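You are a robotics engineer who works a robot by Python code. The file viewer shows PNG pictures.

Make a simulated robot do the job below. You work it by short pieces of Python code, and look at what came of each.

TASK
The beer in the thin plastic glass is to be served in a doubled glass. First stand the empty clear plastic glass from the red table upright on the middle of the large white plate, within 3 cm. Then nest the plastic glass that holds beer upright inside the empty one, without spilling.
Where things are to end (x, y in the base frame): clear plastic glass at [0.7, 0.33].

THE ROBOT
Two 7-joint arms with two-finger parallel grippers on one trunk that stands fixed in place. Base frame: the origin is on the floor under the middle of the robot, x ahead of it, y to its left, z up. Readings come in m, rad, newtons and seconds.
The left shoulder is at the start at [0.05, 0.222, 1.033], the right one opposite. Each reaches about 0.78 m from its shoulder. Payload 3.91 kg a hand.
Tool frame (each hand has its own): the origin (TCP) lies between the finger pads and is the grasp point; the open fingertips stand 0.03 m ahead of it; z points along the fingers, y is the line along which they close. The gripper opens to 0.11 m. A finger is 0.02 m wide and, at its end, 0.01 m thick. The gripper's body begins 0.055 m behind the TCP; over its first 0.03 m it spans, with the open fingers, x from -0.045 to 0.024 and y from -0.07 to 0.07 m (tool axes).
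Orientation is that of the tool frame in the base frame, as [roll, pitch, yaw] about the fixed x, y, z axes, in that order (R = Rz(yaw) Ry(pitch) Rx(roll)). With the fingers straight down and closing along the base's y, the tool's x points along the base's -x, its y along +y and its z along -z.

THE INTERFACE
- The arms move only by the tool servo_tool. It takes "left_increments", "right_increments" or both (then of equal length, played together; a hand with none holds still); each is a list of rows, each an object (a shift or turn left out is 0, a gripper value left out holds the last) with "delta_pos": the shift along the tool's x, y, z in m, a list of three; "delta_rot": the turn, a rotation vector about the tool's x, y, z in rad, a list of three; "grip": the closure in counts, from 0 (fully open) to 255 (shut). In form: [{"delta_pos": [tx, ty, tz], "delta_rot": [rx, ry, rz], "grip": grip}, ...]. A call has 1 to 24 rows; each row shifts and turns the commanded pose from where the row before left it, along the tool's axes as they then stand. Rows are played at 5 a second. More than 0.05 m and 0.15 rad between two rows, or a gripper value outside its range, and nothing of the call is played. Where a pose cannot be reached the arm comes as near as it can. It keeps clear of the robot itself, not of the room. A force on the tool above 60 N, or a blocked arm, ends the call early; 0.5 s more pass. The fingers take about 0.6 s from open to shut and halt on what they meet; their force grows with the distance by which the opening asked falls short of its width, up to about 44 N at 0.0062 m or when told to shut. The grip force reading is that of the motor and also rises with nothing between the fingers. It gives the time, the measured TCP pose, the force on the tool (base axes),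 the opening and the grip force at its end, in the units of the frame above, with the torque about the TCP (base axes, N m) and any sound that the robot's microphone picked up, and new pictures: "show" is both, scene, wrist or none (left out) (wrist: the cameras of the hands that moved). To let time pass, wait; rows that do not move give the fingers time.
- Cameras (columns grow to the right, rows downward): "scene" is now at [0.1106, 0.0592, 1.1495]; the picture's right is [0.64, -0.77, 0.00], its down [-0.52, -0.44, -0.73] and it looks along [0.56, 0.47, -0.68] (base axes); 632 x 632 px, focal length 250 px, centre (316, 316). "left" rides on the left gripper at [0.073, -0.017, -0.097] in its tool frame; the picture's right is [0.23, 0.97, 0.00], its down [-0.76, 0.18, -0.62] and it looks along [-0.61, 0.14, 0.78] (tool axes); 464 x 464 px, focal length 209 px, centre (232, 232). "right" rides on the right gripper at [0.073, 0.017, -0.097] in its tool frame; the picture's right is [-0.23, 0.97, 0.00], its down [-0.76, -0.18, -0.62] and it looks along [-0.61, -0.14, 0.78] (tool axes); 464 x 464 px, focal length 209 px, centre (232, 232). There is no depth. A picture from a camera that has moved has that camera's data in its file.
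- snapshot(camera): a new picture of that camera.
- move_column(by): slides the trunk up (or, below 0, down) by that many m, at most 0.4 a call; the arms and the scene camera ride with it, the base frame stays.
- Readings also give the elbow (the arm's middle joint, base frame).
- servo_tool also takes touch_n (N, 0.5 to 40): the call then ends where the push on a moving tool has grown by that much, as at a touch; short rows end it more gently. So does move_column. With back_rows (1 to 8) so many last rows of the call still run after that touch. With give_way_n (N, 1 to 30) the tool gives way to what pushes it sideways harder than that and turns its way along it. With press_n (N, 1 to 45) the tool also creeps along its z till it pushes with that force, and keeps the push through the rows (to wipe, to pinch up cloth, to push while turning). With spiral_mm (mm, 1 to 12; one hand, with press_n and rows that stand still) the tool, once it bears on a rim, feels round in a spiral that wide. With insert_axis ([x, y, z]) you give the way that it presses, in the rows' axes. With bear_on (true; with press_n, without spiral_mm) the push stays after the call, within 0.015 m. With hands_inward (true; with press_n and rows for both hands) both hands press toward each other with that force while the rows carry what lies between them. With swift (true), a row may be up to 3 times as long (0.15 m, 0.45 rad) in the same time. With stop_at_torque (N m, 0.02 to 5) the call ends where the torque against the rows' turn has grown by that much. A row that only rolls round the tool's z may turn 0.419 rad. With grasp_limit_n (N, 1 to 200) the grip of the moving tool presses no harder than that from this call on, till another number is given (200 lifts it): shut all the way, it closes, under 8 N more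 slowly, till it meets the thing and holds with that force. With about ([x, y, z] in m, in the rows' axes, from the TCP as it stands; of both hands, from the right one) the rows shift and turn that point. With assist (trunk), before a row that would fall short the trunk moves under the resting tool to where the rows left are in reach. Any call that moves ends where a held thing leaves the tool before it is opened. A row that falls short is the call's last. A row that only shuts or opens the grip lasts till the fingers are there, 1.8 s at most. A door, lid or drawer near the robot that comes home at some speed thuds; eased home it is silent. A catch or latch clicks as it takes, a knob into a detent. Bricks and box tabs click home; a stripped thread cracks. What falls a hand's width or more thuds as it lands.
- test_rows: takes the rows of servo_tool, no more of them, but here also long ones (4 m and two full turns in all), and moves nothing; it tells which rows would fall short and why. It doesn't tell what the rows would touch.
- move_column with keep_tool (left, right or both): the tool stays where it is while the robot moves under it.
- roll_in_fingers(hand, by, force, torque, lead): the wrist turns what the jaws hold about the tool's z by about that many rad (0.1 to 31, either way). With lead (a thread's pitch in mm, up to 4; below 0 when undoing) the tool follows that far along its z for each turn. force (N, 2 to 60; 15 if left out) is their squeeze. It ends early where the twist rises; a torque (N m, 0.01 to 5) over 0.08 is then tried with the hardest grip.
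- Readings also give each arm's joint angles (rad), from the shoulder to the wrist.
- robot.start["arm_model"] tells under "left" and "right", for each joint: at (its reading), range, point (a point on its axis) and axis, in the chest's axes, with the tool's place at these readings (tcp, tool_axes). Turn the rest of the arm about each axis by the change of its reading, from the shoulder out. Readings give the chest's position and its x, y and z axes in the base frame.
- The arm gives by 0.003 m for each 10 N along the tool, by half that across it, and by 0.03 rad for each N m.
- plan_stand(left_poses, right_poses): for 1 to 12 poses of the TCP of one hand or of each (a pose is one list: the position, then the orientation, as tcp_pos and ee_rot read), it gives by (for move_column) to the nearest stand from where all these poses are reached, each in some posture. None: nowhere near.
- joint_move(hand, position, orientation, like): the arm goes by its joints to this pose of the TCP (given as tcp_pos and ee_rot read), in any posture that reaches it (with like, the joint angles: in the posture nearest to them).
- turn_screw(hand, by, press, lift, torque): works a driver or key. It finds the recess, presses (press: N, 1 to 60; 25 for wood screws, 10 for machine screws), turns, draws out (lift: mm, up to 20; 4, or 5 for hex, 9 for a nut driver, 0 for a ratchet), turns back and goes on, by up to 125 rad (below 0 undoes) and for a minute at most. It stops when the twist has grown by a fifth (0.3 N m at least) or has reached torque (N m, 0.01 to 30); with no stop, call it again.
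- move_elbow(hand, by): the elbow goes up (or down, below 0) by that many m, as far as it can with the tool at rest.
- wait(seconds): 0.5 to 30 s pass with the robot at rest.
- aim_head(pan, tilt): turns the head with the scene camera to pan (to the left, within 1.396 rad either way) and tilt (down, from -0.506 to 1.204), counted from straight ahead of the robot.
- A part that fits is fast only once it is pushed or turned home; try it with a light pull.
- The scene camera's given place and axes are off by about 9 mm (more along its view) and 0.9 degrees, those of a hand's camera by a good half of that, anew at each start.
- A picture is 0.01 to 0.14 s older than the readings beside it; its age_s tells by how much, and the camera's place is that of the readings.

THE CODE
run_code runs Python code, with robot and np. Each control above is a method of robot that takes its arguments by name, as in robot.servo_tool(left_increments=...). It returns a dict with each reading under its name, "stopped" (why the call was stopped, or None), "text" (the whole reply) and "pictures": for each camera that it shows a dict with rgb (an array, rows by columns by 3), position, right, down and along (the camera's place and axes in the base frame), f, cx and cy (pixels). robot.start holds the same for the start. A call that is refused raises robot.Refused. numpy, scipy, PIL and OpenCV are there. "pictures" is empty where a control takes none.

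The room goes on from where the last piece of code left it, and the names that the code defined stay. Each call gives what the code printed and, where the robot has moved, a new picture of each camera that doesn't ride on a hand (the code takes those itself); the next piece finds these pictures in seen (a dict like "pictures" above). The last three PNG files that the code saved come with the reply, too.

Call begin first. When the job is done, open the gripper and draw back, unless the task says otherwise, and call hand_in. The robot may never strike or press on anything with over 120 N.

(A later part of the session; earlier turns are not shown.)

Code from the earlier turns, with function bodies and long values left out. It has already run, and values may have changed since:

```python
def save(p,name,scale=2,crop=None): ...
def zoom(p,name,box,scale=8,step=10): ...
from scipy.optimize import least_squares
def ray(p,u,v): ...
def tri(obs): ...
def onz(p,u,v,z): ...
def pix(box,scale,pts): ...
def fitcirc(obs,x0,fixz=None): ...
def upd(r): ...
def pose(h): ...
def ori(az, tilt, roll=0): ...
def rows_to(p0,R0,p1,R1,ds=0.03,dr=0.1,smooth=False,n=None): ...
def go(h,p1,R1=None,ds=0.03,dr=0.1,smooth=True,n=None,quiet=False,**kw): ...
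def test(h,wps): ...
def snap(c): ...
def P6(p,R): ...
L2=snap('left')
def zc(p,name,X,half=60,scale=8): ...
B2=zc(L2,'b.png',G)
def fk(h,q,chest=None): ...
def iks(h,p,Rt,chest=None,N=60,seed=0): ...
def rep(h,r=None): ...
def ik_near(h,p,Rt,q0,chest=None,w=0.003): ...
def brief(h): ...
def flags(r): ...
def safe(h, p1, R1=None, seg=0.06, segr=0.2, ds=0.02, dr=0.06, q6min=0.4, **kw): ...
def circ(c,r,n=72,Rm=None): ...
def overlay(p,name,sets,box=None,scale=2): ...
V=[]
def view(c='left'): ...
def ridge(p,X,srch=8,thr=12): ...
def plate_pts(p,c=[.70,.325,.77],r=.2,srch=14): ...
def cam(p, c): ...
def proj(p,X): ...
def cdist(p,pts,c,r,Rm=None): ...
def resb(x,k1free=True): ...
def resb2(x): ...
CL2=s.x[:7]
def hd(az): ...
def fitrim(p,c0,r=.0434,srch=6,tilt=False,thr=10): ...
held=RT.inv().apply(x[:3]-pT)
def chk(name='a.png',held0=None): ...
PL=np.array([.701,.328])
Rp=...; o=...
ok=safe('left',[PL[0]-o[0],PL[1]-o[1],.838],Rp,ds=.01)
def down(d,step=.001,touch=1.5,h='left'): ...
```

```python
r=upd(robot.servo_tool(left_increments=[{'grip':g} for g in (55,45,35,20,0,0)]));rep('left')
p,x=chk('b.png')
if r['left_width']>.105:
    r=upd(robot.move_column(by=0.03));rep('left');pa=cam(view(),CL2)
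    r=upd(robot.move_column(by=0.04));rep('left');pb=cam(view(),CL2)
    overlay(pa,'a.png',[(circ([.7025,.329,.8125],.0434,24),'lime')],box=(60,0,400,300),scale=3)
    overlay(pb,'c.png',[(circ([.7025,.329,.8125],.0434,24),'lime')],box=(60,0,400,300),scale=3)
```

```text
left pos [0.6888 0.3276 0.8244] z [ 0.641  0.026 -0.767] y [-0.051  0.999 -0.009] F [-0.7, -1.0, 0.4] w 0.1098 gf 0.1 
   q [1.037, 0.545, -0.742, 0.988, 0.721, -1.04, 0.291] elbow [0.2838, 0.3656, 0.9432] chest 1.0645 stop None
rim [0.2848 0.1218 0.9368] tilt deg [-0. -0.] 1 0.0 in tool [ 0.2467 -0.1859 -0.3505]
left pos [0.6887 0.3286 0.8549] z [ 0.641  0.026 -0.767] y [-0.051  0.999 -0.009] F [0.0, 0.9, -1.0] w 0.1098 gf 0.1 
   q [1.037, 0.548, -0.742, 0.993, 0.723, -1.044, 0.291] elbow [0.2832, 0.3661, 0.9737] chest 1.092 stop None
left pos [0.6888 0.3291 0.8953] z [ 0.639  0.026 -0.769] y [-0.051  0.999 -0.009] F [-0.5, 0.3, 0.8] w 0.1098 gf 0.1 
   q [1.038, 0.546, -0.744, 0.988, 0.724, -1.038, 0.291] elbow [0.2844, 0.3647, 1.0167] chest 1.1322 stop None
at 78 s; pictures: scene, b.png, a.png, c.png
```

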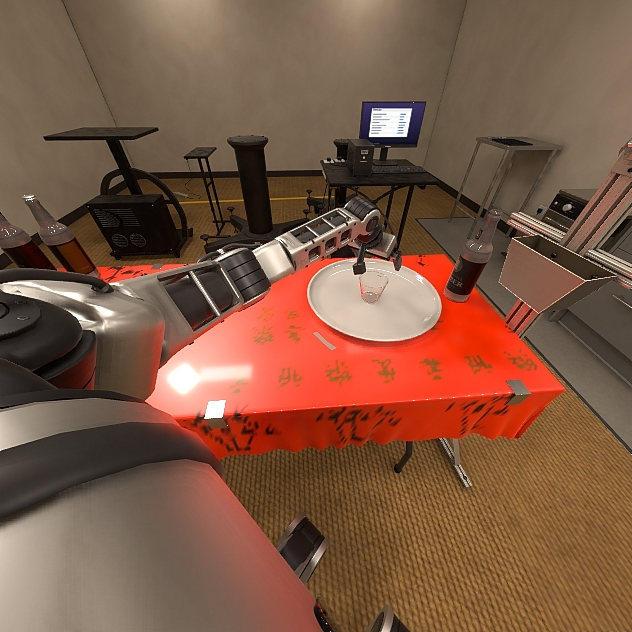

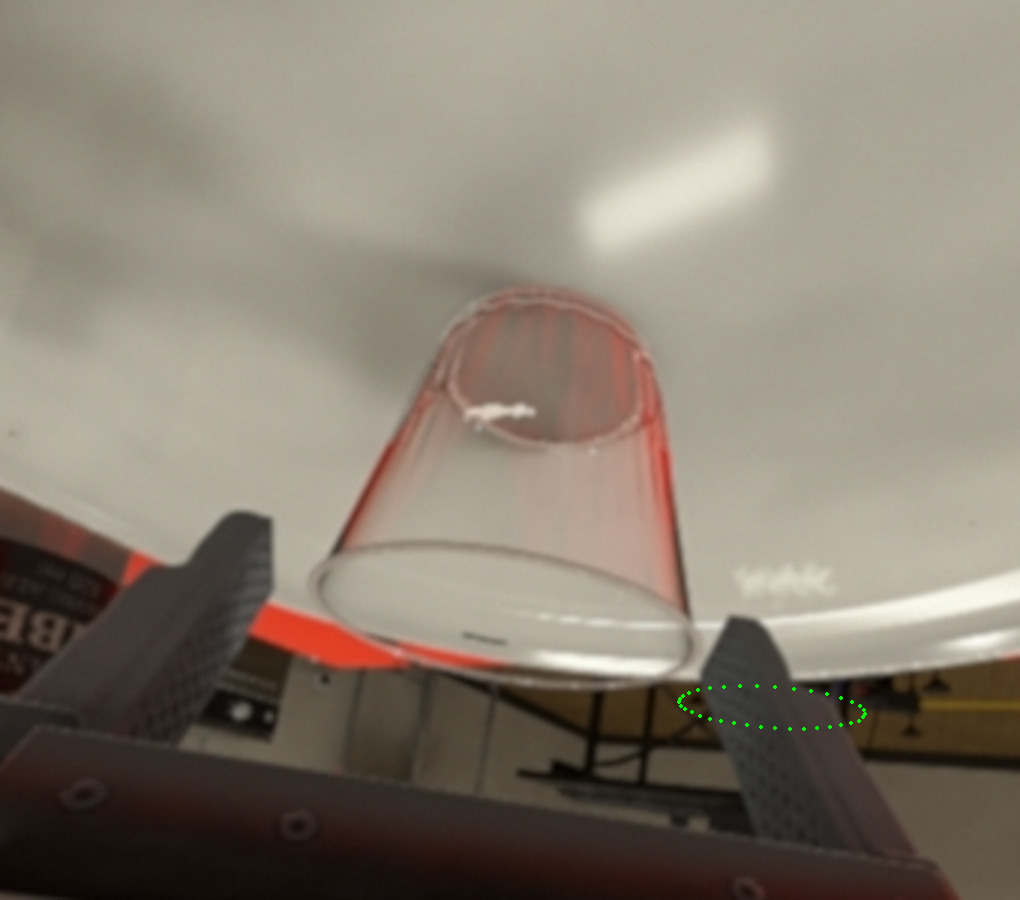

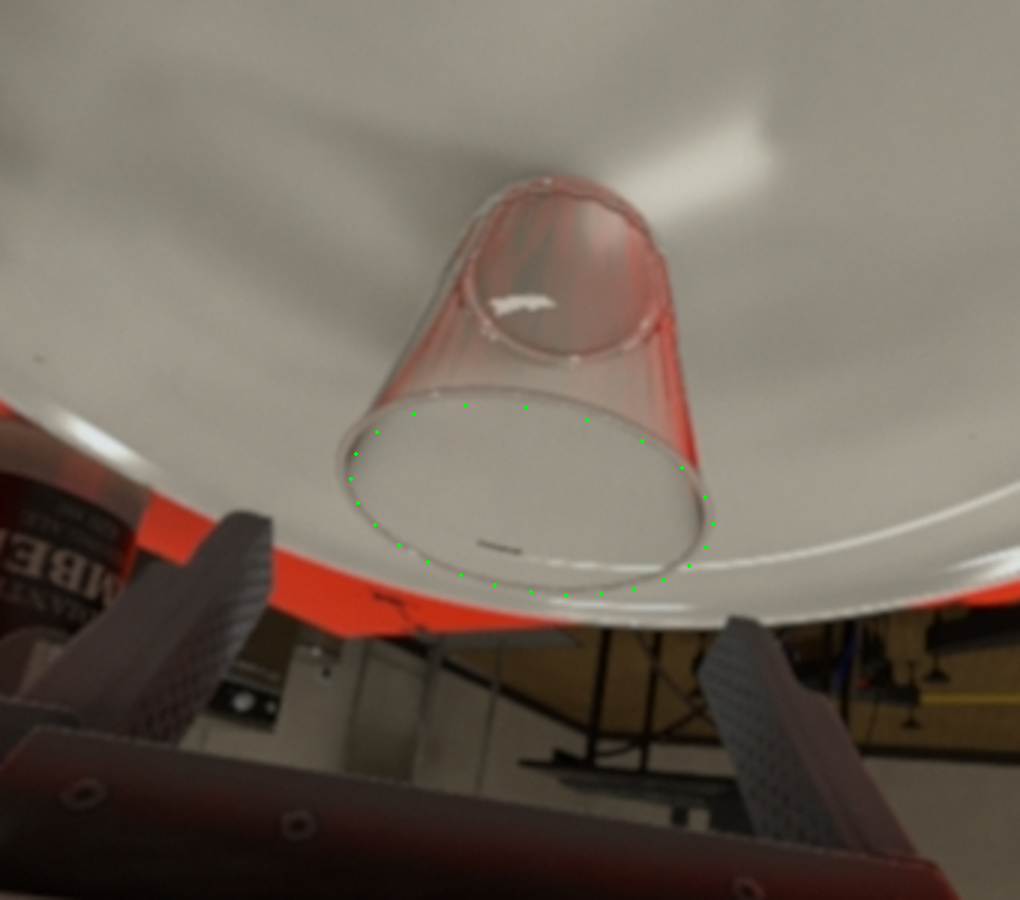

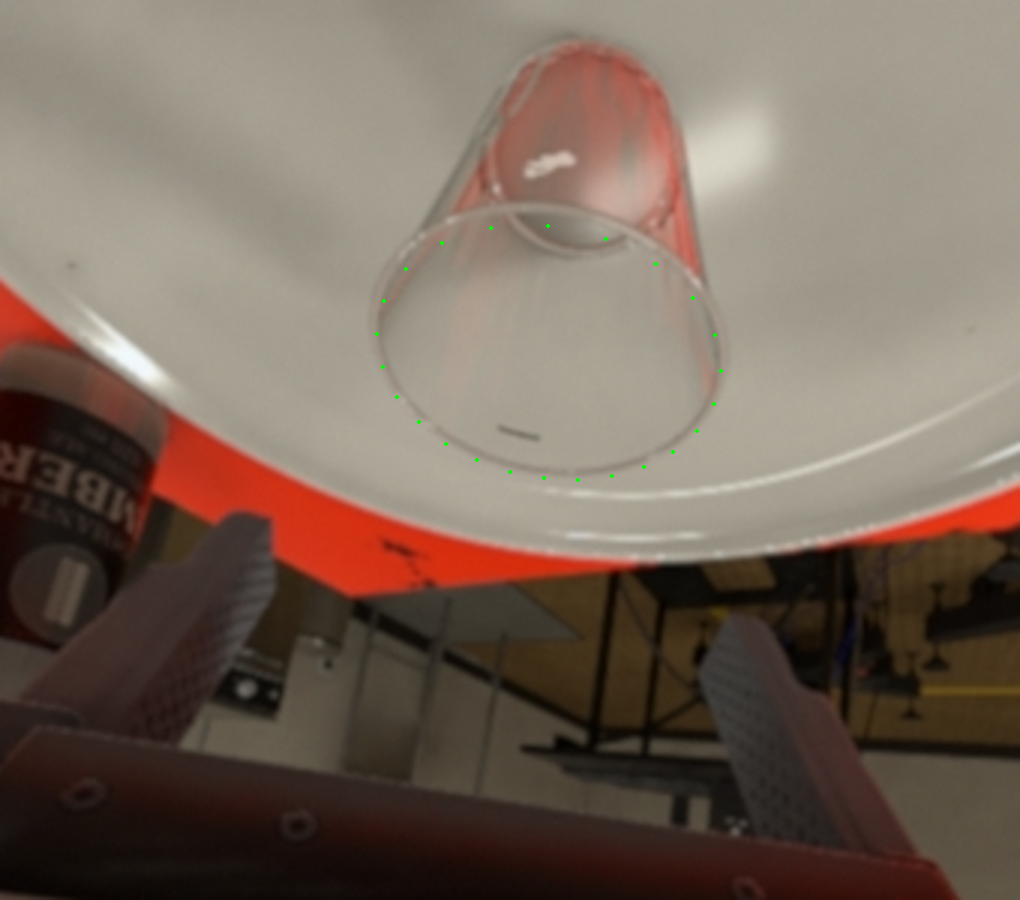

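```python
A=np.array(pix((60,0),3,[(342,465),(365,420),(435,394),(520,391),(600,410),(670,447),(708,510),(690,556),(630,583),(560,588),(480,573),(400,540),(355,500)]))
Bp=np.array(pix((60,0),3,[(374,320),(395,262),(450,221),(530,205),(600,217),(670,253),(715,310),(724,360),(700,422),(640,462),(570,472),(490,458),(420,415),(383,365)]))
s=least_squares(lambda x:np.r_[cdist(pa,A,x[:3],x[3]),cdist(pb,Bp,x[:3],x[3])],[.70,.328,.811,.0434],x_scale=.001);print(s.x.round(4),np.abs(s.fun).max())
for pp,aa in((pa,A),(pb,Bp)):
    s1=least_squares(lambda x:cdist(pp,aa,x[:3],.0434),[.70,.328,.811],x_scale=.001);print(s1.x.round(4),np.abs(s1.fun).max())
O=s.x[:3]
r=upd(robot.move_column(by=0.03));brief('left')
ok=safe('left',[.60,.45,.95],ori(22,35))
ok=ok and safe('left',[.49,.62,.95],ori(40,30))
p=cam(view(),CL2);pc=p
overlay(p,'a.png',[(circ([.539,.667,.807],.0434,24),'lime')])
```

```text
[0.6988 0.3275 0.8123 0.0431] 1.9413317601493396
[0.7005 0.327  0.8114] 0.7219086953330665
[0.6993 0.3281 0.8119] 0.3436550009996566
[0.6885 0.3283 0.9252] q [ 1.04  0.55 -0.74  0.99  0.72 -1.04  0.29] el [0.286 0.366 1.043] ch 1.1634 F [1.0, 0.0, 0.1] w 0.1098 0.0
[0.6584 0.3689 0.9346] q [ 0.98  0.66 -0.71  1.14  0.7  -1.13  0.41] el [0.261 0.395 1.039] ch 1.1634 F [-0.3, 0.0, 0.4] w 0.1098 0.0
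[0.6296 0.4082 0.9407] q [ 0.93  0.76 -0.66  1.24  0.71 -1.22  0.49] el [0.238 0.421 1.041] ch 1.1634 F [-0.3, -0.2, 0.1] w 0.1098 0.2
[0.6005 0.4516 0.9509] q [ 0.9   0.86 -0.62  1.3   0.72 -1.29  0.56] el [0.217 0.439 1.052] ch 1.1634 F [0.0, -0.6, 0.8] w 0.1098 0.1
[0.5709 0.4943 0.9512] q [ 0.83  0.96 -0.57  1.32  0.77 -1.3   0.57] el [0.196 0.46  1.056] ch 1.1634 F [0.4, 1.3, 0.2] w 0.1098 0.1
[0.5469 0.5342 0.9496] q [ 0.79  1.05 -0.56  1.32  0.83 -1.28  0.59] el [0.174 0.478 1.065] ch 1.1624 F [-0.4, -0.3, 1.1] w 0.1098 0.1
[0.5172 0.5784 0.9503] q [ 0.73  1.14 -0.52  1.3   0.88 -1.27  0.6 ] el [0.156 0.489 1.075] ch 1.1624 F [-0.3, -0.2, -0.9] w 0.1098 0.1
[0.4901 0.6213 0.951 ] q [ 0.69  1.2  -0.48  1.23  0.95 -1.25  0.56] el [0.137 0.501 1.085] ch 1.1624 F [0.5, 0.0, -0.6] w 0.1098 0.1
at 87 s; pictures: scene, a.png
```

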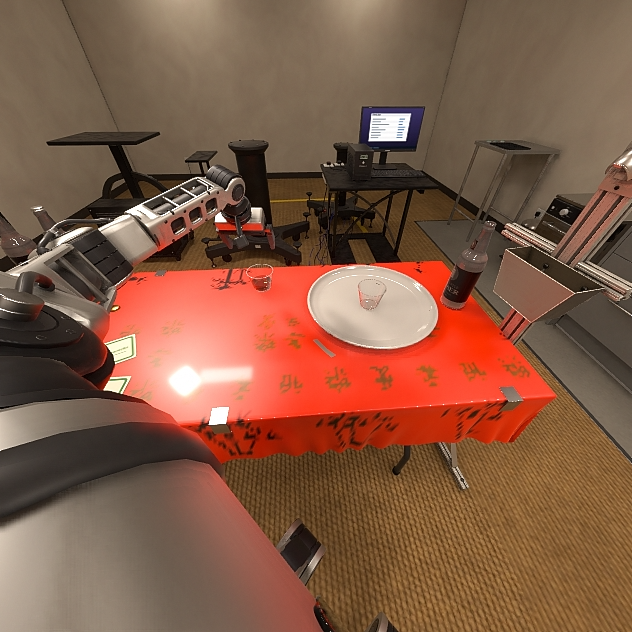

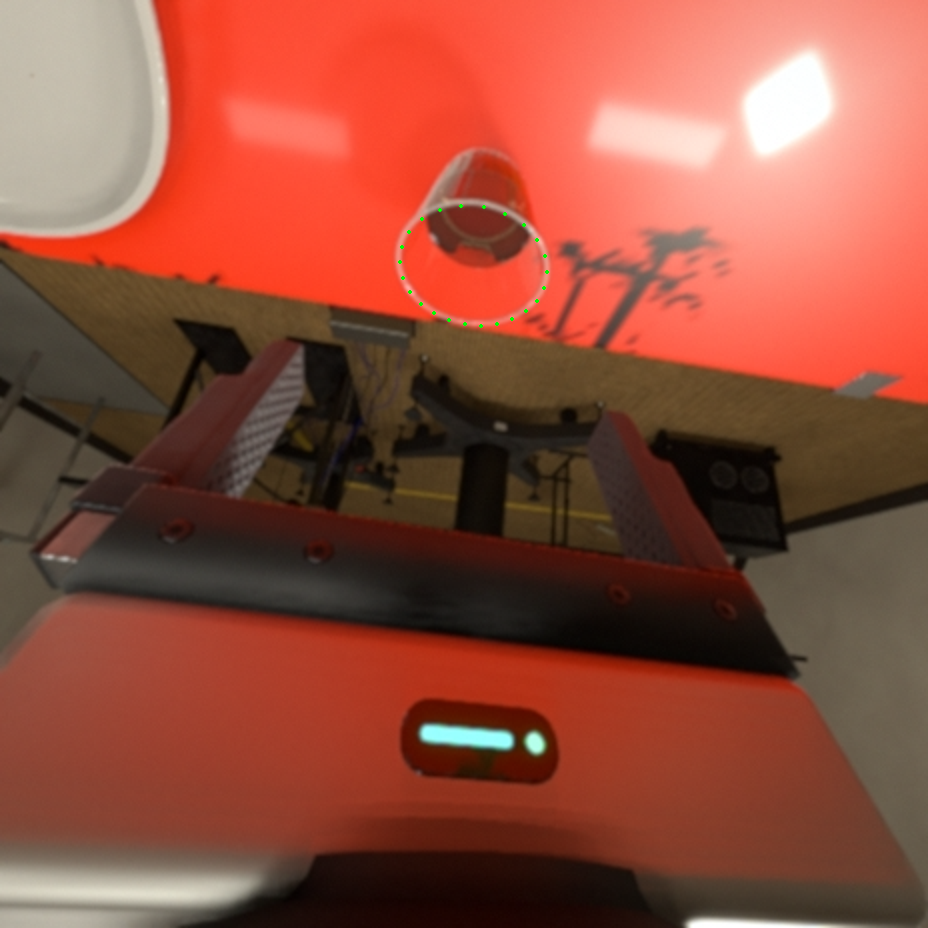

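```python
x,n,e=fitrim(pc,[.539,.667,.807]);print(x.round(4),n,e);Gb=x[:3]
ok=safe('left',np.r_[Gb[:2],.925]-.012*hd(40),ori(40,40))
pd=cam(view(),CL2);x,n,e=fitrim(pd,Gb);print(x.round(4),n,e)
if ok:
    r=upd(robot.move_column(by=-0.055));brief('left')
    pe=cam(view(),CL2);x,n,e=fitrim(pe,Gb);print(x.round(4),n,e);Gb=x[:3]
    obs=[(pp,ridge(pp,circ(Gb,.0434,90),srch=4)) for pp in (pc,pd,pe)]
    s=least_squares(lambda x:np.concatenate([cdist(pp,a,x[:3],x[3]) for pp,a in obs]),np.r_[Gb,.0434],loss='soft_l1',x_scale=.001);print('joint',s.x.round(4))
    # before the nudge
    p2=cam(L2,CL2);x0,n,e=fitrim(p2,[.462,.70,.807],srch=8);print('before',x0.round(4),n,e)
    liq=np.array(pix(B2[:2],8,[(213,330),(240,440),(320,522),(400,557),(470,563),(570,540),(650,470),(695,385),(700,310),(670,225),(215,260),(265,165)]))
    f=lambda y:cdist(p2,liq,[x0[0],x0[1],y[0]],y[1]);s=least_squares(f,[.77,.03],x_scale=.001);print('level before',s.x.round(4),np.abs(s.fun).max());lv=s.x
    overlay(pd,'a.png',[(circ([Gb[0],Gb[1],lv[0]],lv[1],24),'cyan')],box=(170,0,330,140),scale=6)
    overlay(pe,'b.png',[(circ([Gb[0],Gb[1],lv[0]],lv[1],24),'cyan'),(circ(Gb,.0434,24),'lime')],box=(150,10,330,200),scale=5)
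    overlay(p2,'c.png',[(circ([x0[0],x0[1],lv[0]],lv[1],24),'cyan')],box=B2,scale=6)
```

```text
[ 0.5383  0.6654  0.8067 -0.      0.    ] 89 0.10431232005375515
[0.5298 0.6565 0.925 ] q [ 0.75  1.08 -0.5   1.    0.79 -1.    0.5 ] el [0.168 0.481 1.064] ch 1.1624 F [-0.1, 0.7, -0.2] w 0.1098 0.1
[0.5388 0.6665 0.807  0.     0.    ] 90 0.11354000925334311
[0.5279 0.6561 0.8722] q [ 0.75  1.08 -0.52  1.    0.8  -0.99  0.51] el [0.167 0.478 1.011] ch 1.1092 F [0.7, 0.1, -0.1] w 0.1098 0.1
[ 0.5384  0.6639  0.8071 -0.      0.    ] 90 0.1390217395333574
joint [0.5411 0.6681 0.8037 0.0445]
before [ 0.462   0.6932  0.8014 -0.      0.    ] 52 0.3790622147865804
level before [0.7568 0.034 ] 0.527722625005753
at 90 s; pictures: scene, a.png, b.png, c.png
```

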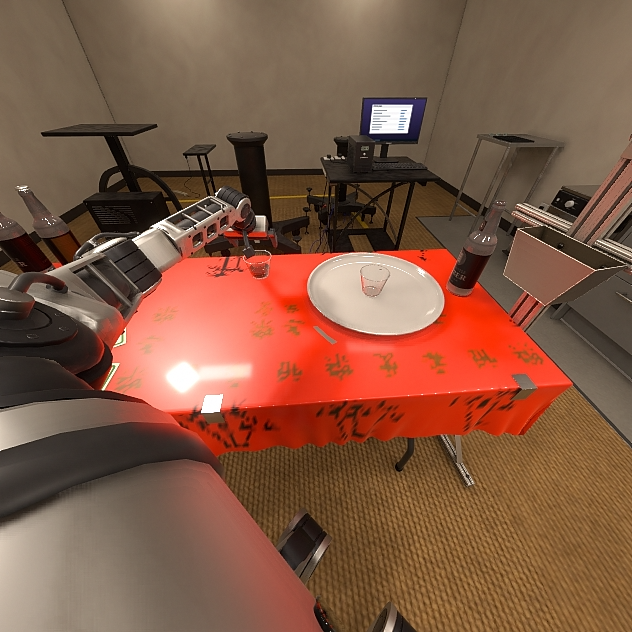

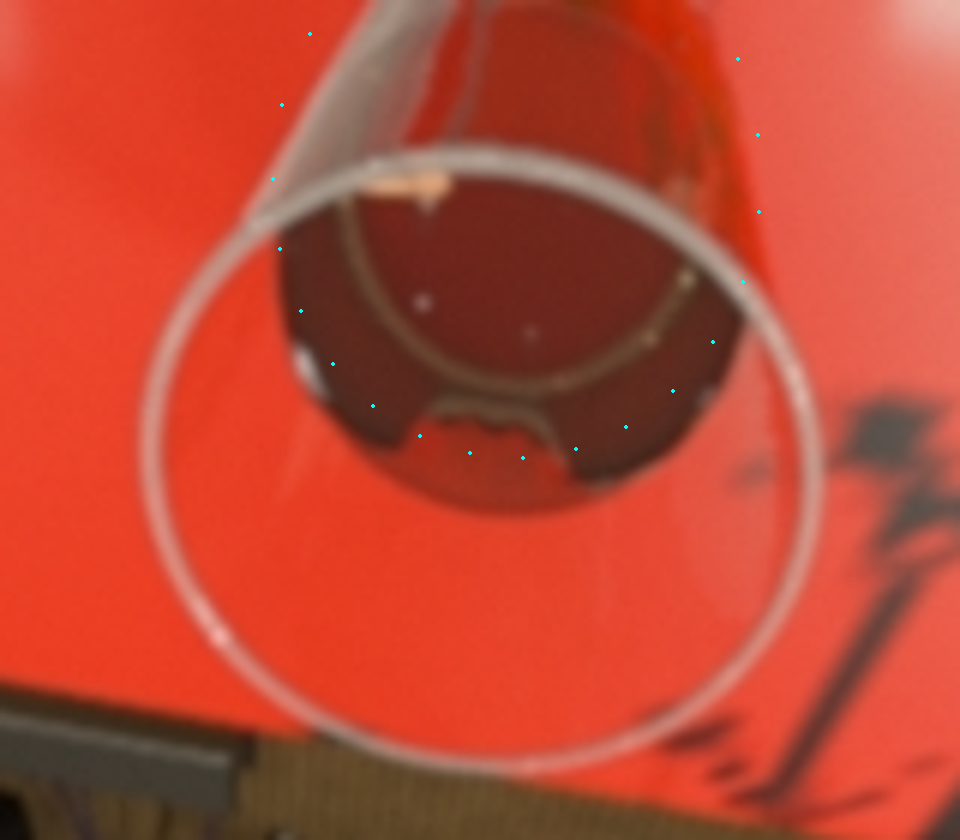

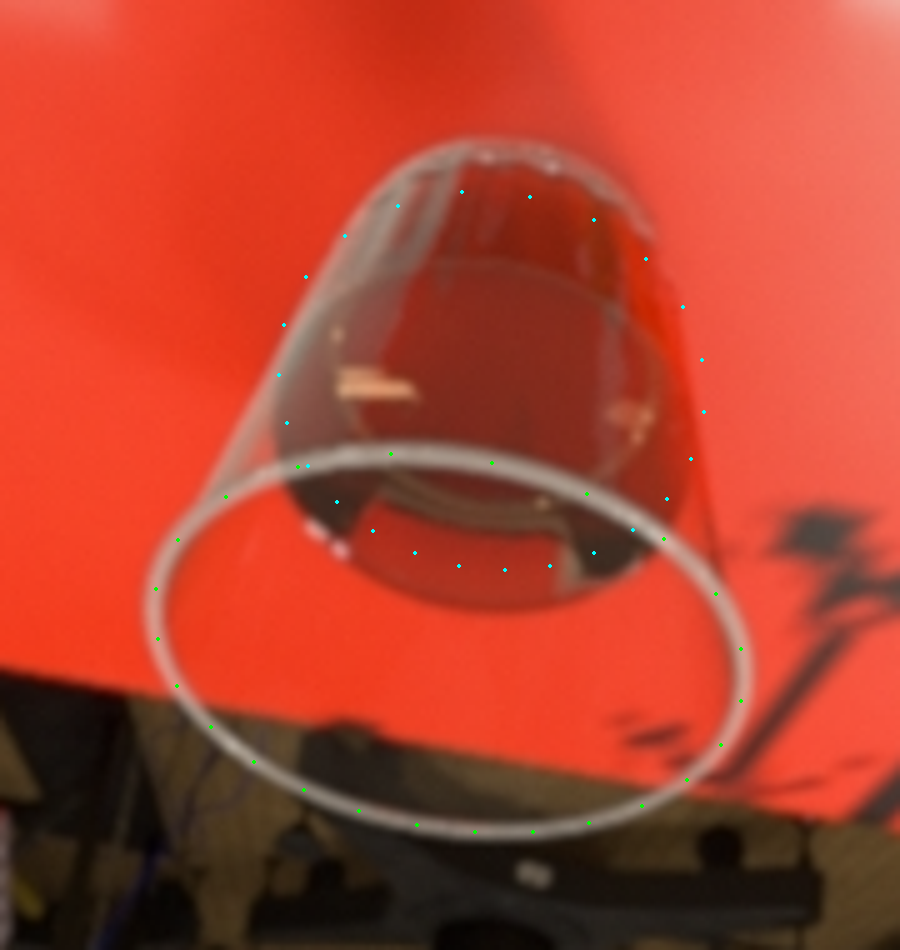

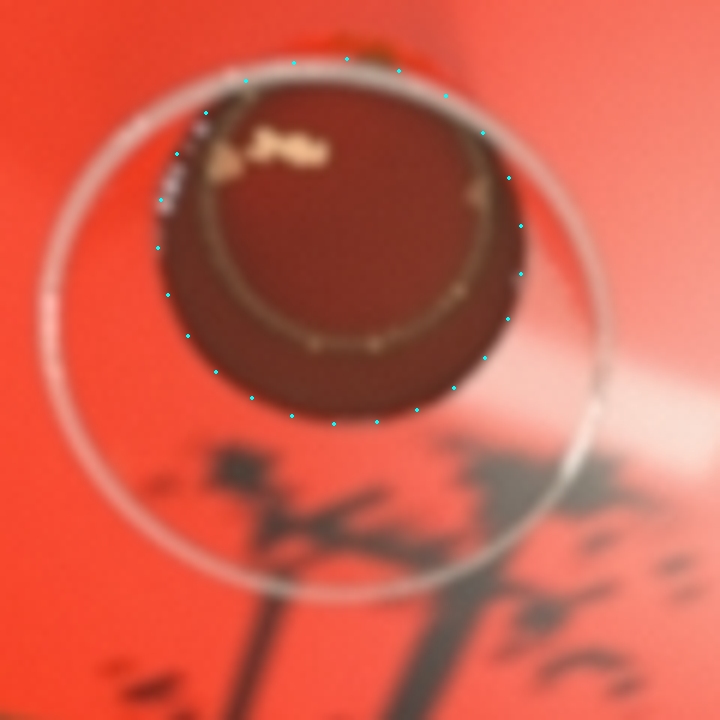

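```python
rim2=np.array(pix(B2[:2],8,[(66,410),(100,280),(185,170),(310,103),(420,92),(560,118),(680,195),(770,310),(808,440),(793,545),(700,705),(570,777),(450,795),(300,765),(160,665),(85,540)]))
s=least_squares(lambda x:cdist(p2,rim2,x,.0434),[.462,.70,.807],x_scale=.001);x0=s.x;print(x0.round(4),np.abs(s.fun).max())
s=least_squares(lambda y:cdist(p2,liq,[x0[0],x0[1],y[0]],y[1]),[.77,.03],x_scale=.001);print('before: below rim',x0[2]-s.x[0],'r',s.x[1],np.abs(s.fun).max())
xd,_,_=fitrim(pd,Gb)
liqd=np.array(pix((170,0),6,[(280,260),(295,345),(345,425),(420,490),(515,517),(610,490),(690,430),(740,330)]))
s=least_squares(lambda y:cdist(pd,liqd,[xd[0],xd[1],y[0]],y[1]),[.77,.03],x_scale=.001);print('after: below rim',xd[2]-s.x[0],'r',s.x[1],np.abs(s.fun).max())
liqe=np.array(pix((150,10),5,[(272,410),(290,490),(345,562),(420,600),(500,613),(590,597),(660,545),(480,258),(570,280),(640,335),(380,268)]))
s=least_squares(lambda y:cdist(pe,liqe,[Gb[0],Gb[1],y[0]],y[1]),[.77,.03],x_scale=.001);print('after: below rim',Gb[2]-s.x[0],'r',s.x[1],np.abs(s.fun).max())
r=upd(robot.move_column(by=-0.025));brief('left')
pe=cam(view(),CL2);x,n,e=fitrim(pe,Gb);print(x.round(4),n,e);Gb=x[:3]
pT,RT=pose('left');print('in tool',RT.inv().apply(Gb-pT).round(4));rep('left')
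overlay(pe,'a.png',[(circ(Gb,.0434,24),'lime')],box=(60,0,400,300),scale=3)
```

```text
[0.4591 0.6891 0.8072] 0.5632783863613764
before: below rim 0.039557455112486206 r 0.03237923317089995 0.5283396702871
after: below rim 0.04038356486934458 r 0.03269531899345305 0.9457594875747204
after: below rim 0.040247530282583655 r 0.033311857159885695 1.0938914451950956
[0.5291 0.6571 0.8455] q [ 0.74  1.08 -0.51  1.    0.79 -0.99  0.5 ] el [0.166 0.48  0.987] ch 1.0855 F [0.1, -0.2, 0.0] w 0.1098 0.0
[ 0.5403  0.6651  0.8075 -0.      0.    ] 90 0.1411984169385721
in tool [ 0.0138 -0.0012  0.038 ]
left pos [0.5291 0.6571 0.8455] z [ 0.489  0.415 -0.767] y [-0.645  0.764  0.001] F [0.1, -0.2, 0.0] w 0.1098 gf 0.0 
   q [0.745, 1.075, -0.506, 1.0, 0.792, -0.988, 0.504] elbow [0.1657, 0.4797, 0.987] chest 1.0855 stop None
at 91 s; pictures: scene, a.png
```

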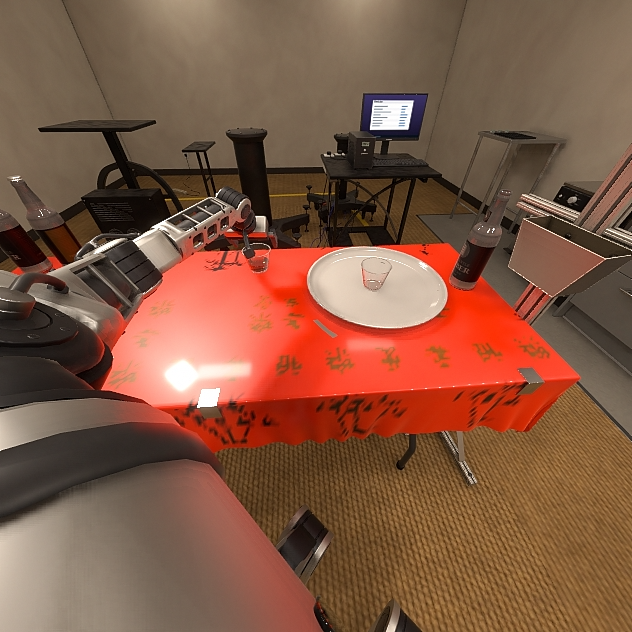

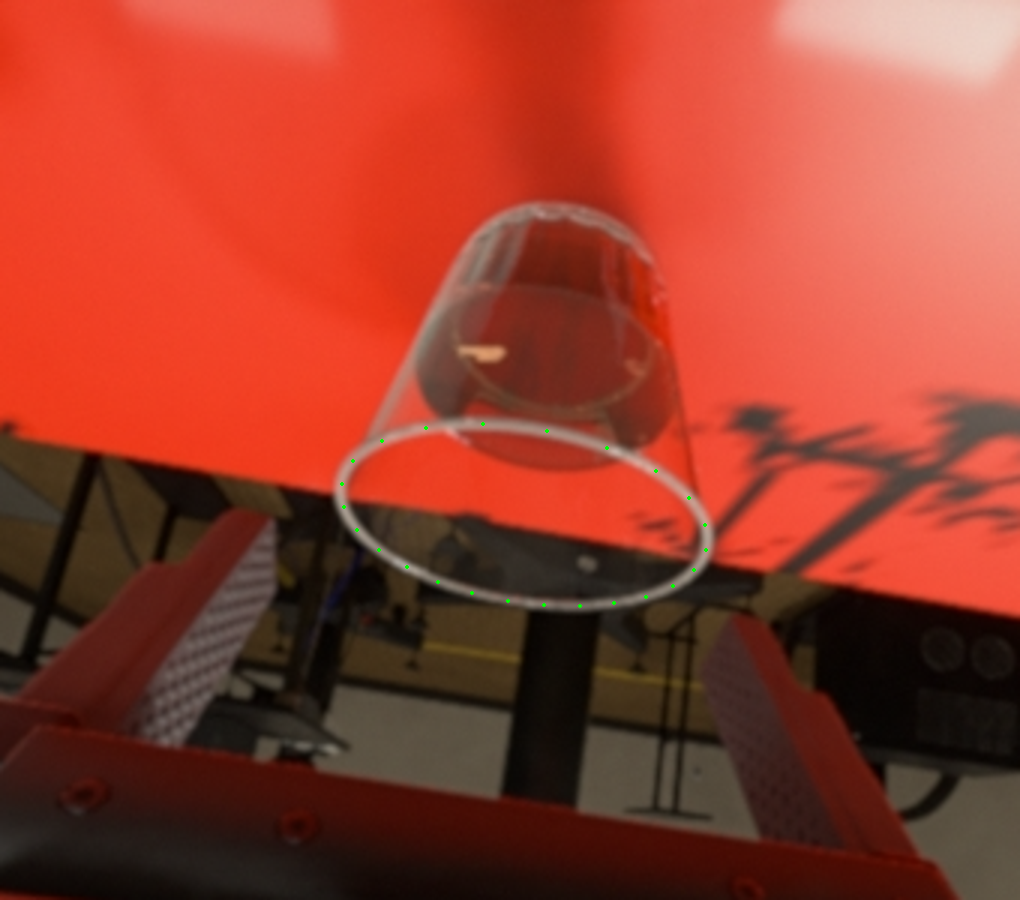

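```python
tg=np.r_[Gb[:2],.8268]-.0135*hd(40)
ok=safe('left',tg,ori(40,40),ds=.005)
r=upd(robot.wait(seconds=.6));brief('left')
def rimrel(p,G0):
    x,n,e=fitrim(p,G0,tilt=True,srch=5);pT,RT=pose('left')
    c=pT+RT.apply([.01,0,.03]);f=RT.apply([0,0,1])*[1,1,0];f/=np.linalg.norm(f)
    print('rim',x[:3].round(4),'tilt',np.degrees(x[3:]).round(1),n,round(e,2),'| over corner %.4f fwd of corner %.4f side %.4f'%(x[2]-c[2],(x[:3]-c)@f,(x[:3]-c)@RT.apply([0,1,0])));return x
p=cam(view(),CL2);x=rimrel(p,Gb)
overlay(p,'a.png',[(circ(x[:3],.0434,24),'lime')],box=(100,70,340,250),scale=4.5)
```

```text
[0.5317 0.6547 0.8261] q [ 0.73  1.05 -0.51  0.96  0.78 -0.94  0.5 ] el [0.168 0.478 0.98 ] ch 1.0855 F [0.1, -0.5, -0.4] w 0.1098 0.0
[0.5318 0.6545 0.8263] q [ 0.73  1.05 -0.51  0.96  0.78 -0.94  0.5 ] el [0.168 0.478 0.98 ] ch 1.0855 F [-0.3, -0.1, 0.9] w 0.1098 0.0
rim [0.5398 0.665  0.8064] tilt [-0.3  0.2] 90 0.12 | over corner 0.0096 fwd of corner 0.0013 side 0.0029
at 93 s; pictures: scene, a.png
```

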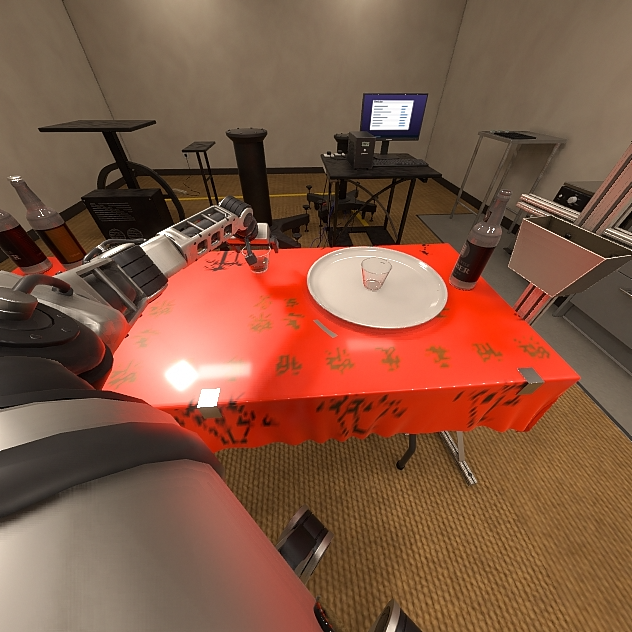

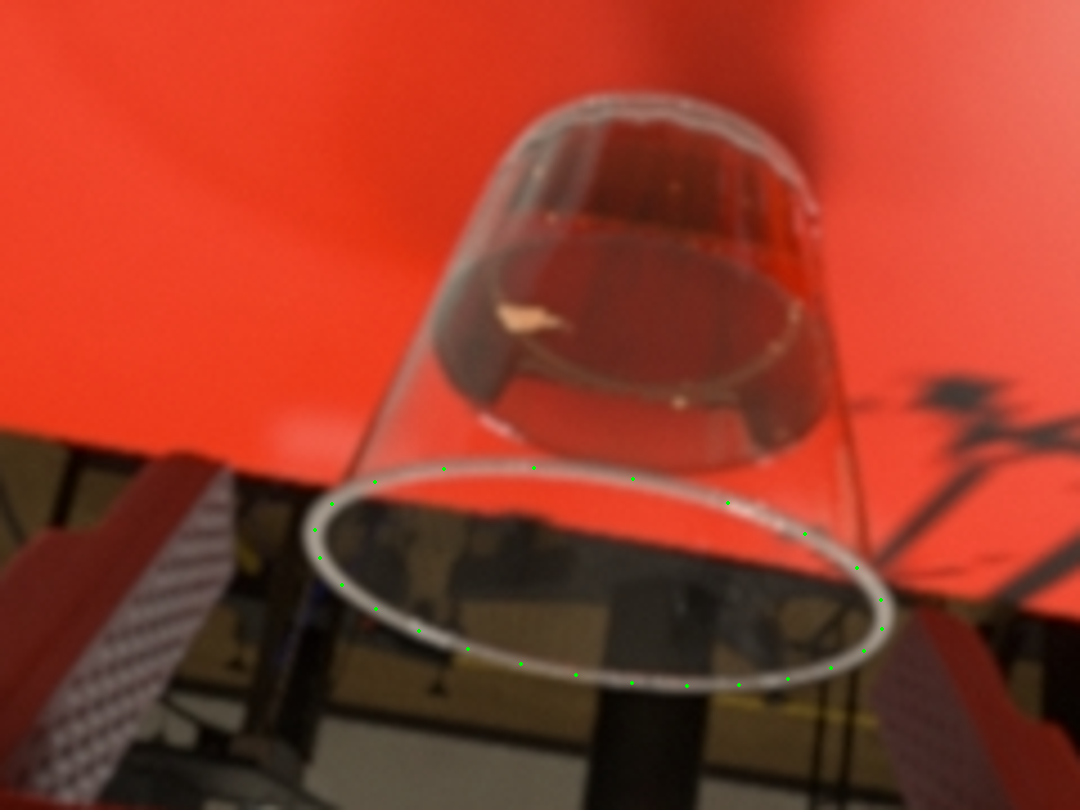

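```python
pT,RT=pose('left')
d=np.array([0,.003,0])+RT.inv().apply([0,0,-.001])
r=upd(robot.servo_tool(left_increments=[{'delta_pos':list(map(float,d/3))}]*3+[{}]*2));brief('left')
p=cam(view(),CL2);x=rimrel(p,Gb)
r=upd(robot.wait(seconds=1.5));F0=np.array(r['left_wrist_force']);print('F0',F0)
r=upd(robot.servo_tool(left_increments=[{'grip':g} for g in (15,30,38,38)]));brief('left')
p=cam(view(),CL2);x=rimrel(p,Gb)
overlay(p,'a.png',[(circ(x[:3],.0434,24),'lime')],box=(100,70,340,250),scale=4.5)
```

```text
[0.5293 0.6583 0.8249] q [ 0.72  1.05 -0.51  0.96  0.79 -0.94  0.5 ] el [0.166 0.475 0.981] ch 1.0855 F [0.7, 0.5, -0.2] w 0.1098 0.1
rim [0.5401 0.6654 0.8082] tilt [-0.1  0.2] 90 0.17 | over corner 0.0128 fwd of corner 0.0013 side -0.0016
F0 [-0.2 -0.2  0.4]
[0.5294 0.6582 0.8249] q [ 0.73  1.05 -0.51  0.96  0.79 -0.94  0.5 ] el [0.166 0.475 0.981] ch 1.0855 F [-0.2, 0.0, 0.2] w 0.0919 0.0
rim [0.5402 0.6655 0.8082] tilt [-0.1  0.2] 90 0.17 | over corner 0.0127 fwd of corner 0.0014 side -0.0013
at 97 s; pictures: scene, a.png
```

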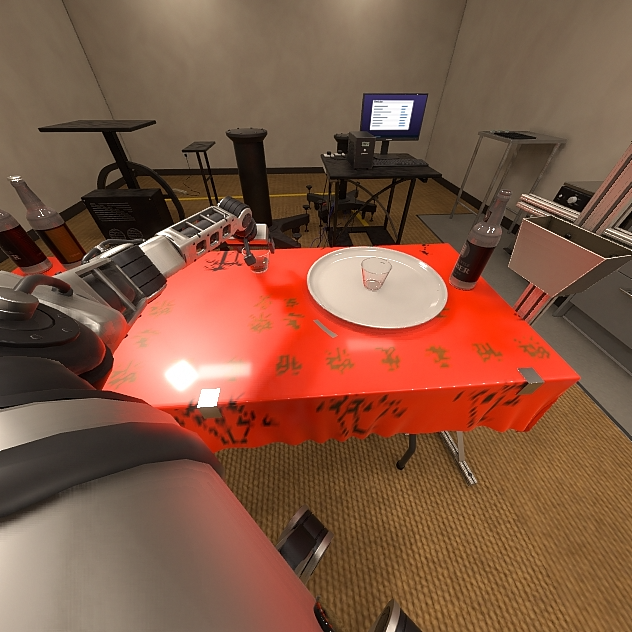

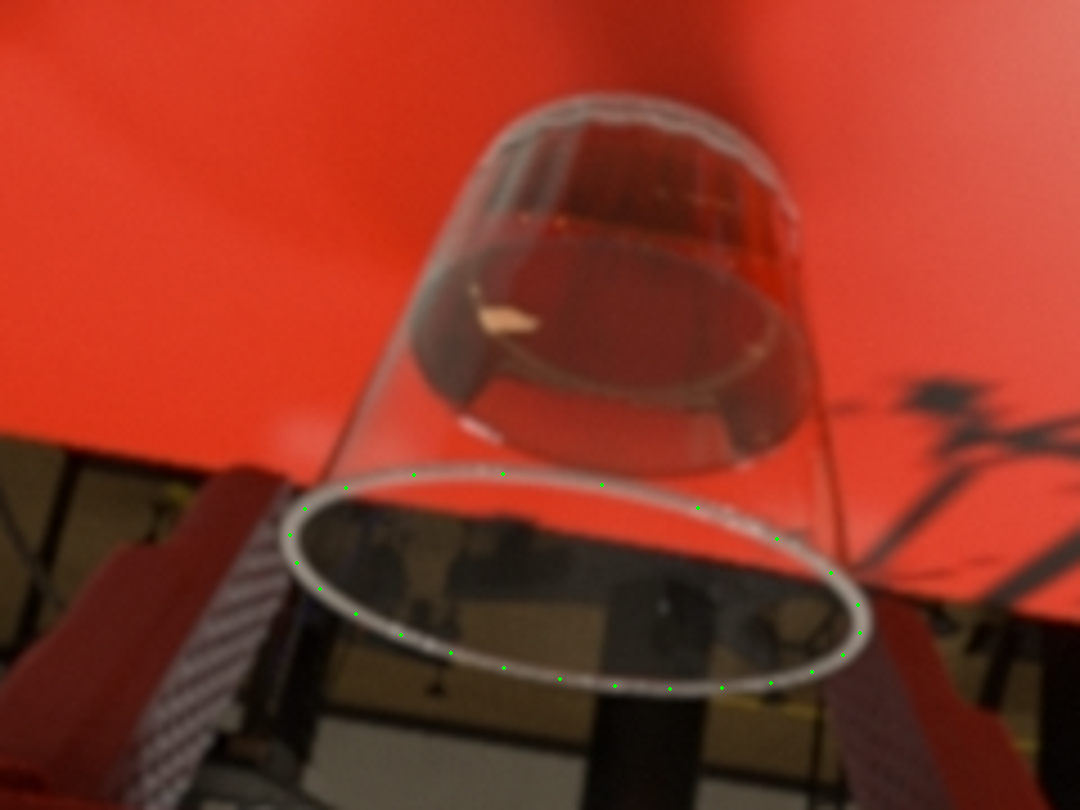

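```python
r=upd(robot.servo_tool(left_increments=[{'grip':255}],grasp_limit_n=3));brief('left')
r=upd(robot.wait(seconds=1.0));brief('left')
p=cam(view(),CL2);x=rimrel(p,Gb)
pT,RT=pose('left');held=RT.inv().apply(x[:3]-pT);print(held)
if .08<r['left_width']<.088:
    ok=safe('left',pT+[0,0,.01],ori(40,40),ds=.003)
    r=upd(robot.wait(seconds=2.0));brief('left')
    p=cam(view(),CL2);pT,RT=pose('left');x=rimrel(p,pT+RT.apply(held))
overlay(p,'a.png',[(circ(x[:3],.0434,24),'lime')],box=(100,70,340,250),scale=4.5)
```

```text
[0.5294 0.6582 0.825 ] q [ 0.73  1.05 -0.51  0.96  0.79 -0.94  0.5 ] el [0.166 0.475 0.981] ch 1.0855 F [-0.4, 0.4, 0.6] w 0.0856 16.0
[0.5294 0.6582 0.825 ] q [ 0.73  1.05 -0.51  0.96  0.79 -0.94  0.5 ] el [0.166 0.475 0.981] ch 1.0855 F [-0.7, 0.5, -0.1] w 0.0861 6.8
rim [0.5416 0.6678 0.8072] tilt [ 0.2 -0.1] 90 0.11 | over corner 0.0117 fwd of corner 0.0040 side -0.0005
[-0.00052884 -0.0004963   0.02355476]
[0.5274 0.6568 0.8356] q [ 0.74  1.06 -0.5   0.97  0.79 -0.96  0.5 ] el [0.167 0.475 0.982] ch 1.0855 F [0.5, 0.0, -1.7] w 0.0861 5.9
[0.5274 0.6568 0.8353] q [ 0.74  1.06 -0.5   0.97  0.79 -0.96  0.5 ] el [0.167 0.475 0.982] ch 1.0855 F [0.1, -0.2, -0.9] w 0.0861 6.6
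rim [0.5412 0.6671 0.8148] tilt [ 0.2 -0.1] 90 0.12 | over corner 0.0089 fwd of corner 0.0056 side -0.0011
at 103 s; pictures: scene, a.png
```

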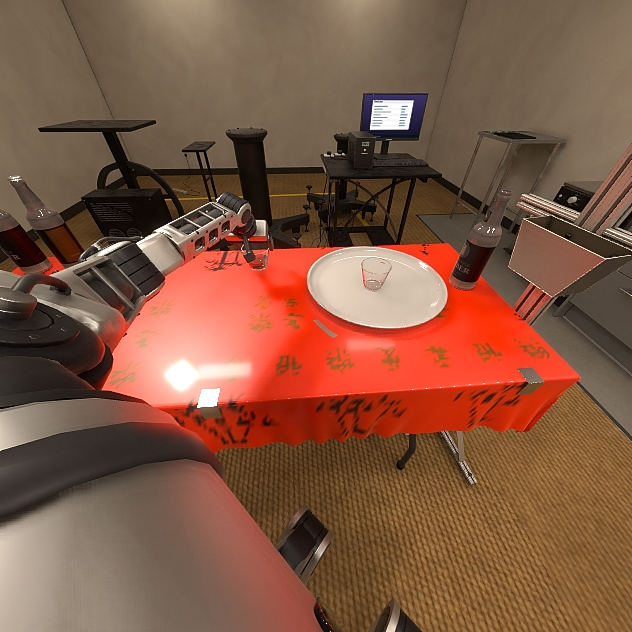

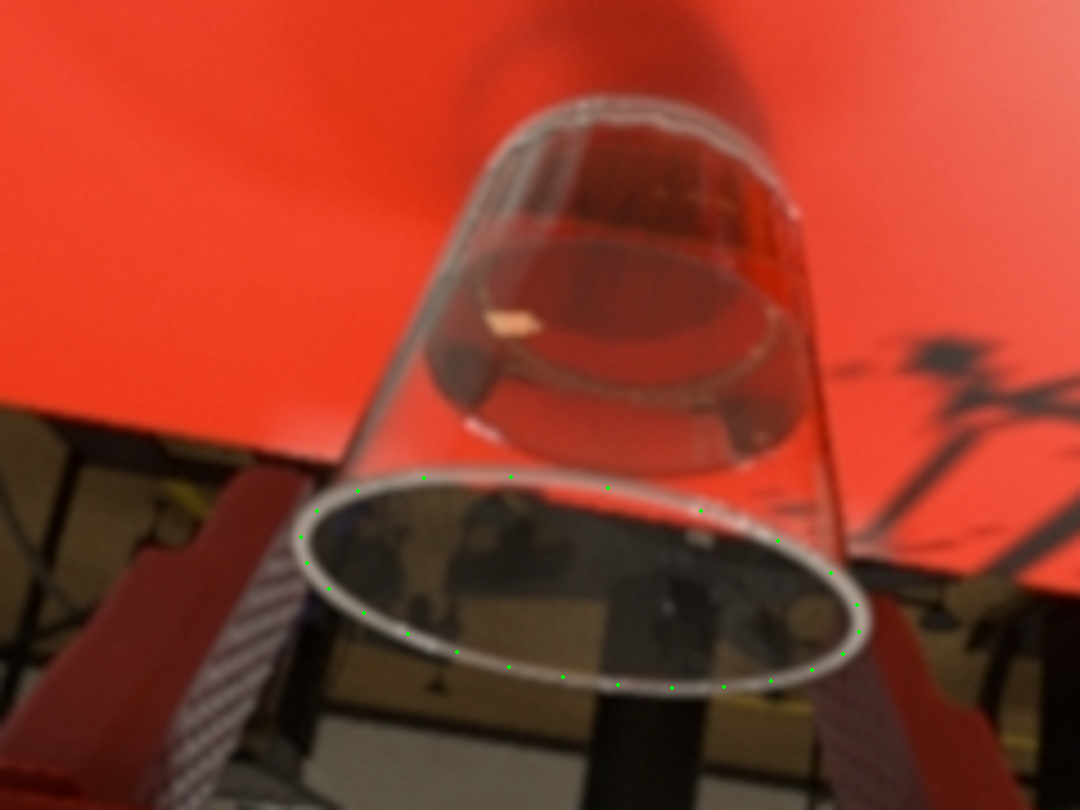

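```python
def incam(p,X): return np.array([p['right'],p['down'],p['along']])@(X-p['position'])
def slip(v,G0=None):
    p=cam(v,CL2);M=np.array([p['right'],p['down'],p['along']]).T
    x,n,e=fitrim(p,p['position']+M@hc,tilt=True,srch=5);return (incam(p,x[:3])*1000).round(1),np.degrees(x[3:]).round(1),n,round(e,2),x[:3].round(4)
hc=incam(p,x[:3])
for v in V[-4:]: print(slip(v))
r=upd(robot.wait(seconds=4.0));brief('left');print(slip(view()))
r=upd(robot.wait(seconds=4.0));brief('left');print(slip(view()))
```

```text
(array([ -3.1, -18.7, 147.3]), array([-0.1,  0.2]), 90, np.float64(0.11), array([0.5401, 0.6654, 0.8082]))
(array([ -3. , -18.7, 147.5]), array([-0.1,  0.2]), 90, np.float64(0.12), array([0.5402, 0.6655, 0.8082]))
(array([ -2.3, -19.1, 150.3]), array([ 0.2, -0.1]), 90, np.float64(0.11), array([0.5415, 0.6678, 0.8073]))
(array([ -2.3, -19. , 150.3]), array([ 0.2, -0.1]), 90, np.float64(0.11), array([0.5412, 0.667 , 0.8148]))
[0.5274 0.6567 0.8353] q [ 0.74  1.06 -0.5   0.97  0.79 -0.96  0.5 ] el [0.167 0.475 0.982] ch 1.0855 F [0.1, 0.0, -0.8] w 0.0861 6.0
(array([ -2.3, -19.1, 150.3]), array([ 0.2, -0. ]), 90, np.float64(0.11), array([0.5412, 0.667 , 0.8148]))
[0.5274 0.6568 0.8353] q [ 0.74  1.06 -0.5   0.97  0.79 -0.96  0.5 ] el [0.167 0.475 0.982] ch 1.0855 F [0.4, -0.4, -0.6] w 0.0861 6.2
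(array([ -2.3, -19.1, 150.3]), array([ 0.2, -0.1]), 90, np.float64(0.11), array([0.5412, 0.667 , 0.8148]))
at 111 s; pictures: scene
```

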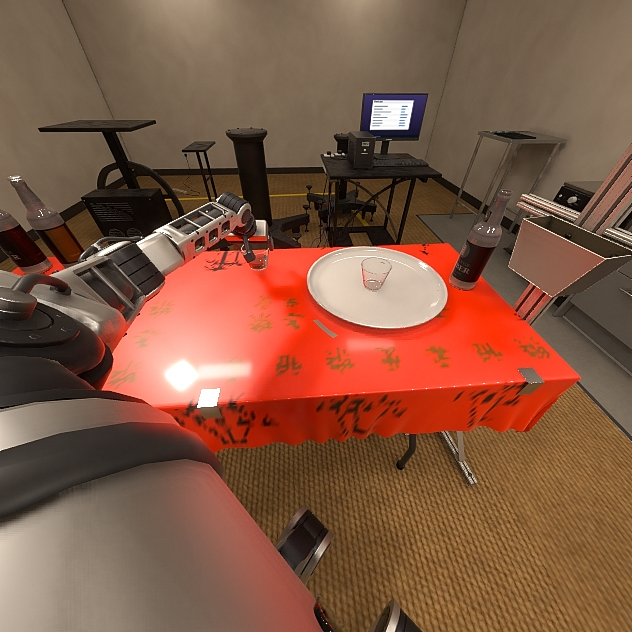

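```python
held=np.mean([v['RT'].inv().apply(cam(v,CL2)['position']+np.array([cam(v,CL2)[k] for k in('right','down','along')]).T@hc-v['pT']) for v in V],0);print(held.round(4))
O=np.array([.6995,.3277,.812])
pT,RT=pose('left')
ok=safe('left',[pT[0],pT[1],.925],ori(40,40),seg=.1,ds=.01)
print(slip(view()))
ok=ok and safe('left',[.625,.50,.925],ori(23,40),seg=.2,segr=.4,ds=.014)
print(slip(view()))
Rp=ori(5,40);o=Rp.apply(held)
ok=ok and safe('left',[O[0]-o[0],O[1]-o[1],.925],Rp,seg=.2,segr=.4,ds=.014)
r=upd(robot.wait(seconds=1.0));brief('left')
v=view();print(slip(v));p=cam(v,CL2)
overlay(p,'a.png',[(circ(O,.0434,24),'lime')],box=(100,0,380,250),scale=4)
```

```text
[-0.0001 -0.0005  0.0244]
[0.5277 0.6571 0.9242] q [ 0.88  1.12 -0.47  1.07  0.8  -1.17  0.45] el [0.164 0.487 1.01 ] ch 1.0855 F [0.5, -0.2, -0.2] w 0.0861 5.9
(array([ -2.3, -19.1, 150.4]), array([ 0.3, -0.3]), 90, np.float64(0.11), array([0.5398, 0.6673, 0.9066]))
[0.6254 0.5    0.9257] q [ 1.03  0.85 -0.59  1.13  0.72 -1.23  0.41] el [0.236 0.442 0.994] ch 1.0858 F [0.1, -0.6, -1.3] w 0.0861 6.0
(array([ -2.3, -19.1, 150.2]), array([ 0.1, -0.4]), 90, np.float64(0.1), array([0.639 , 0.5057, 0.9066]))
[0.6842 0.3276 0.925 ] q [ 1.14  0.57 -0.71  1.09  0.71 -1.23  0.35] el [0.291 0.375 0.99 ] ch 1.0826 F [0.2, 0.9, -1.3] w 0.0861 6.5
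[0.6838 0.3277 0.9252] q [ 1.14  0.57 -0.71  1.09  0.71 -1.24  0.35] el [0.292 0.373 0.988] ch 1.0826 F [0.1, -0.6, -0.7] w 0.0861 6.4
(array([ -2.3, -19.1, 150. ]), array([-0.3, -0.3]), 90, np.float64(0.12), array([0.6991, 0.3288, 0.9073]))
at 124 s; pictures: scene, a.png
```

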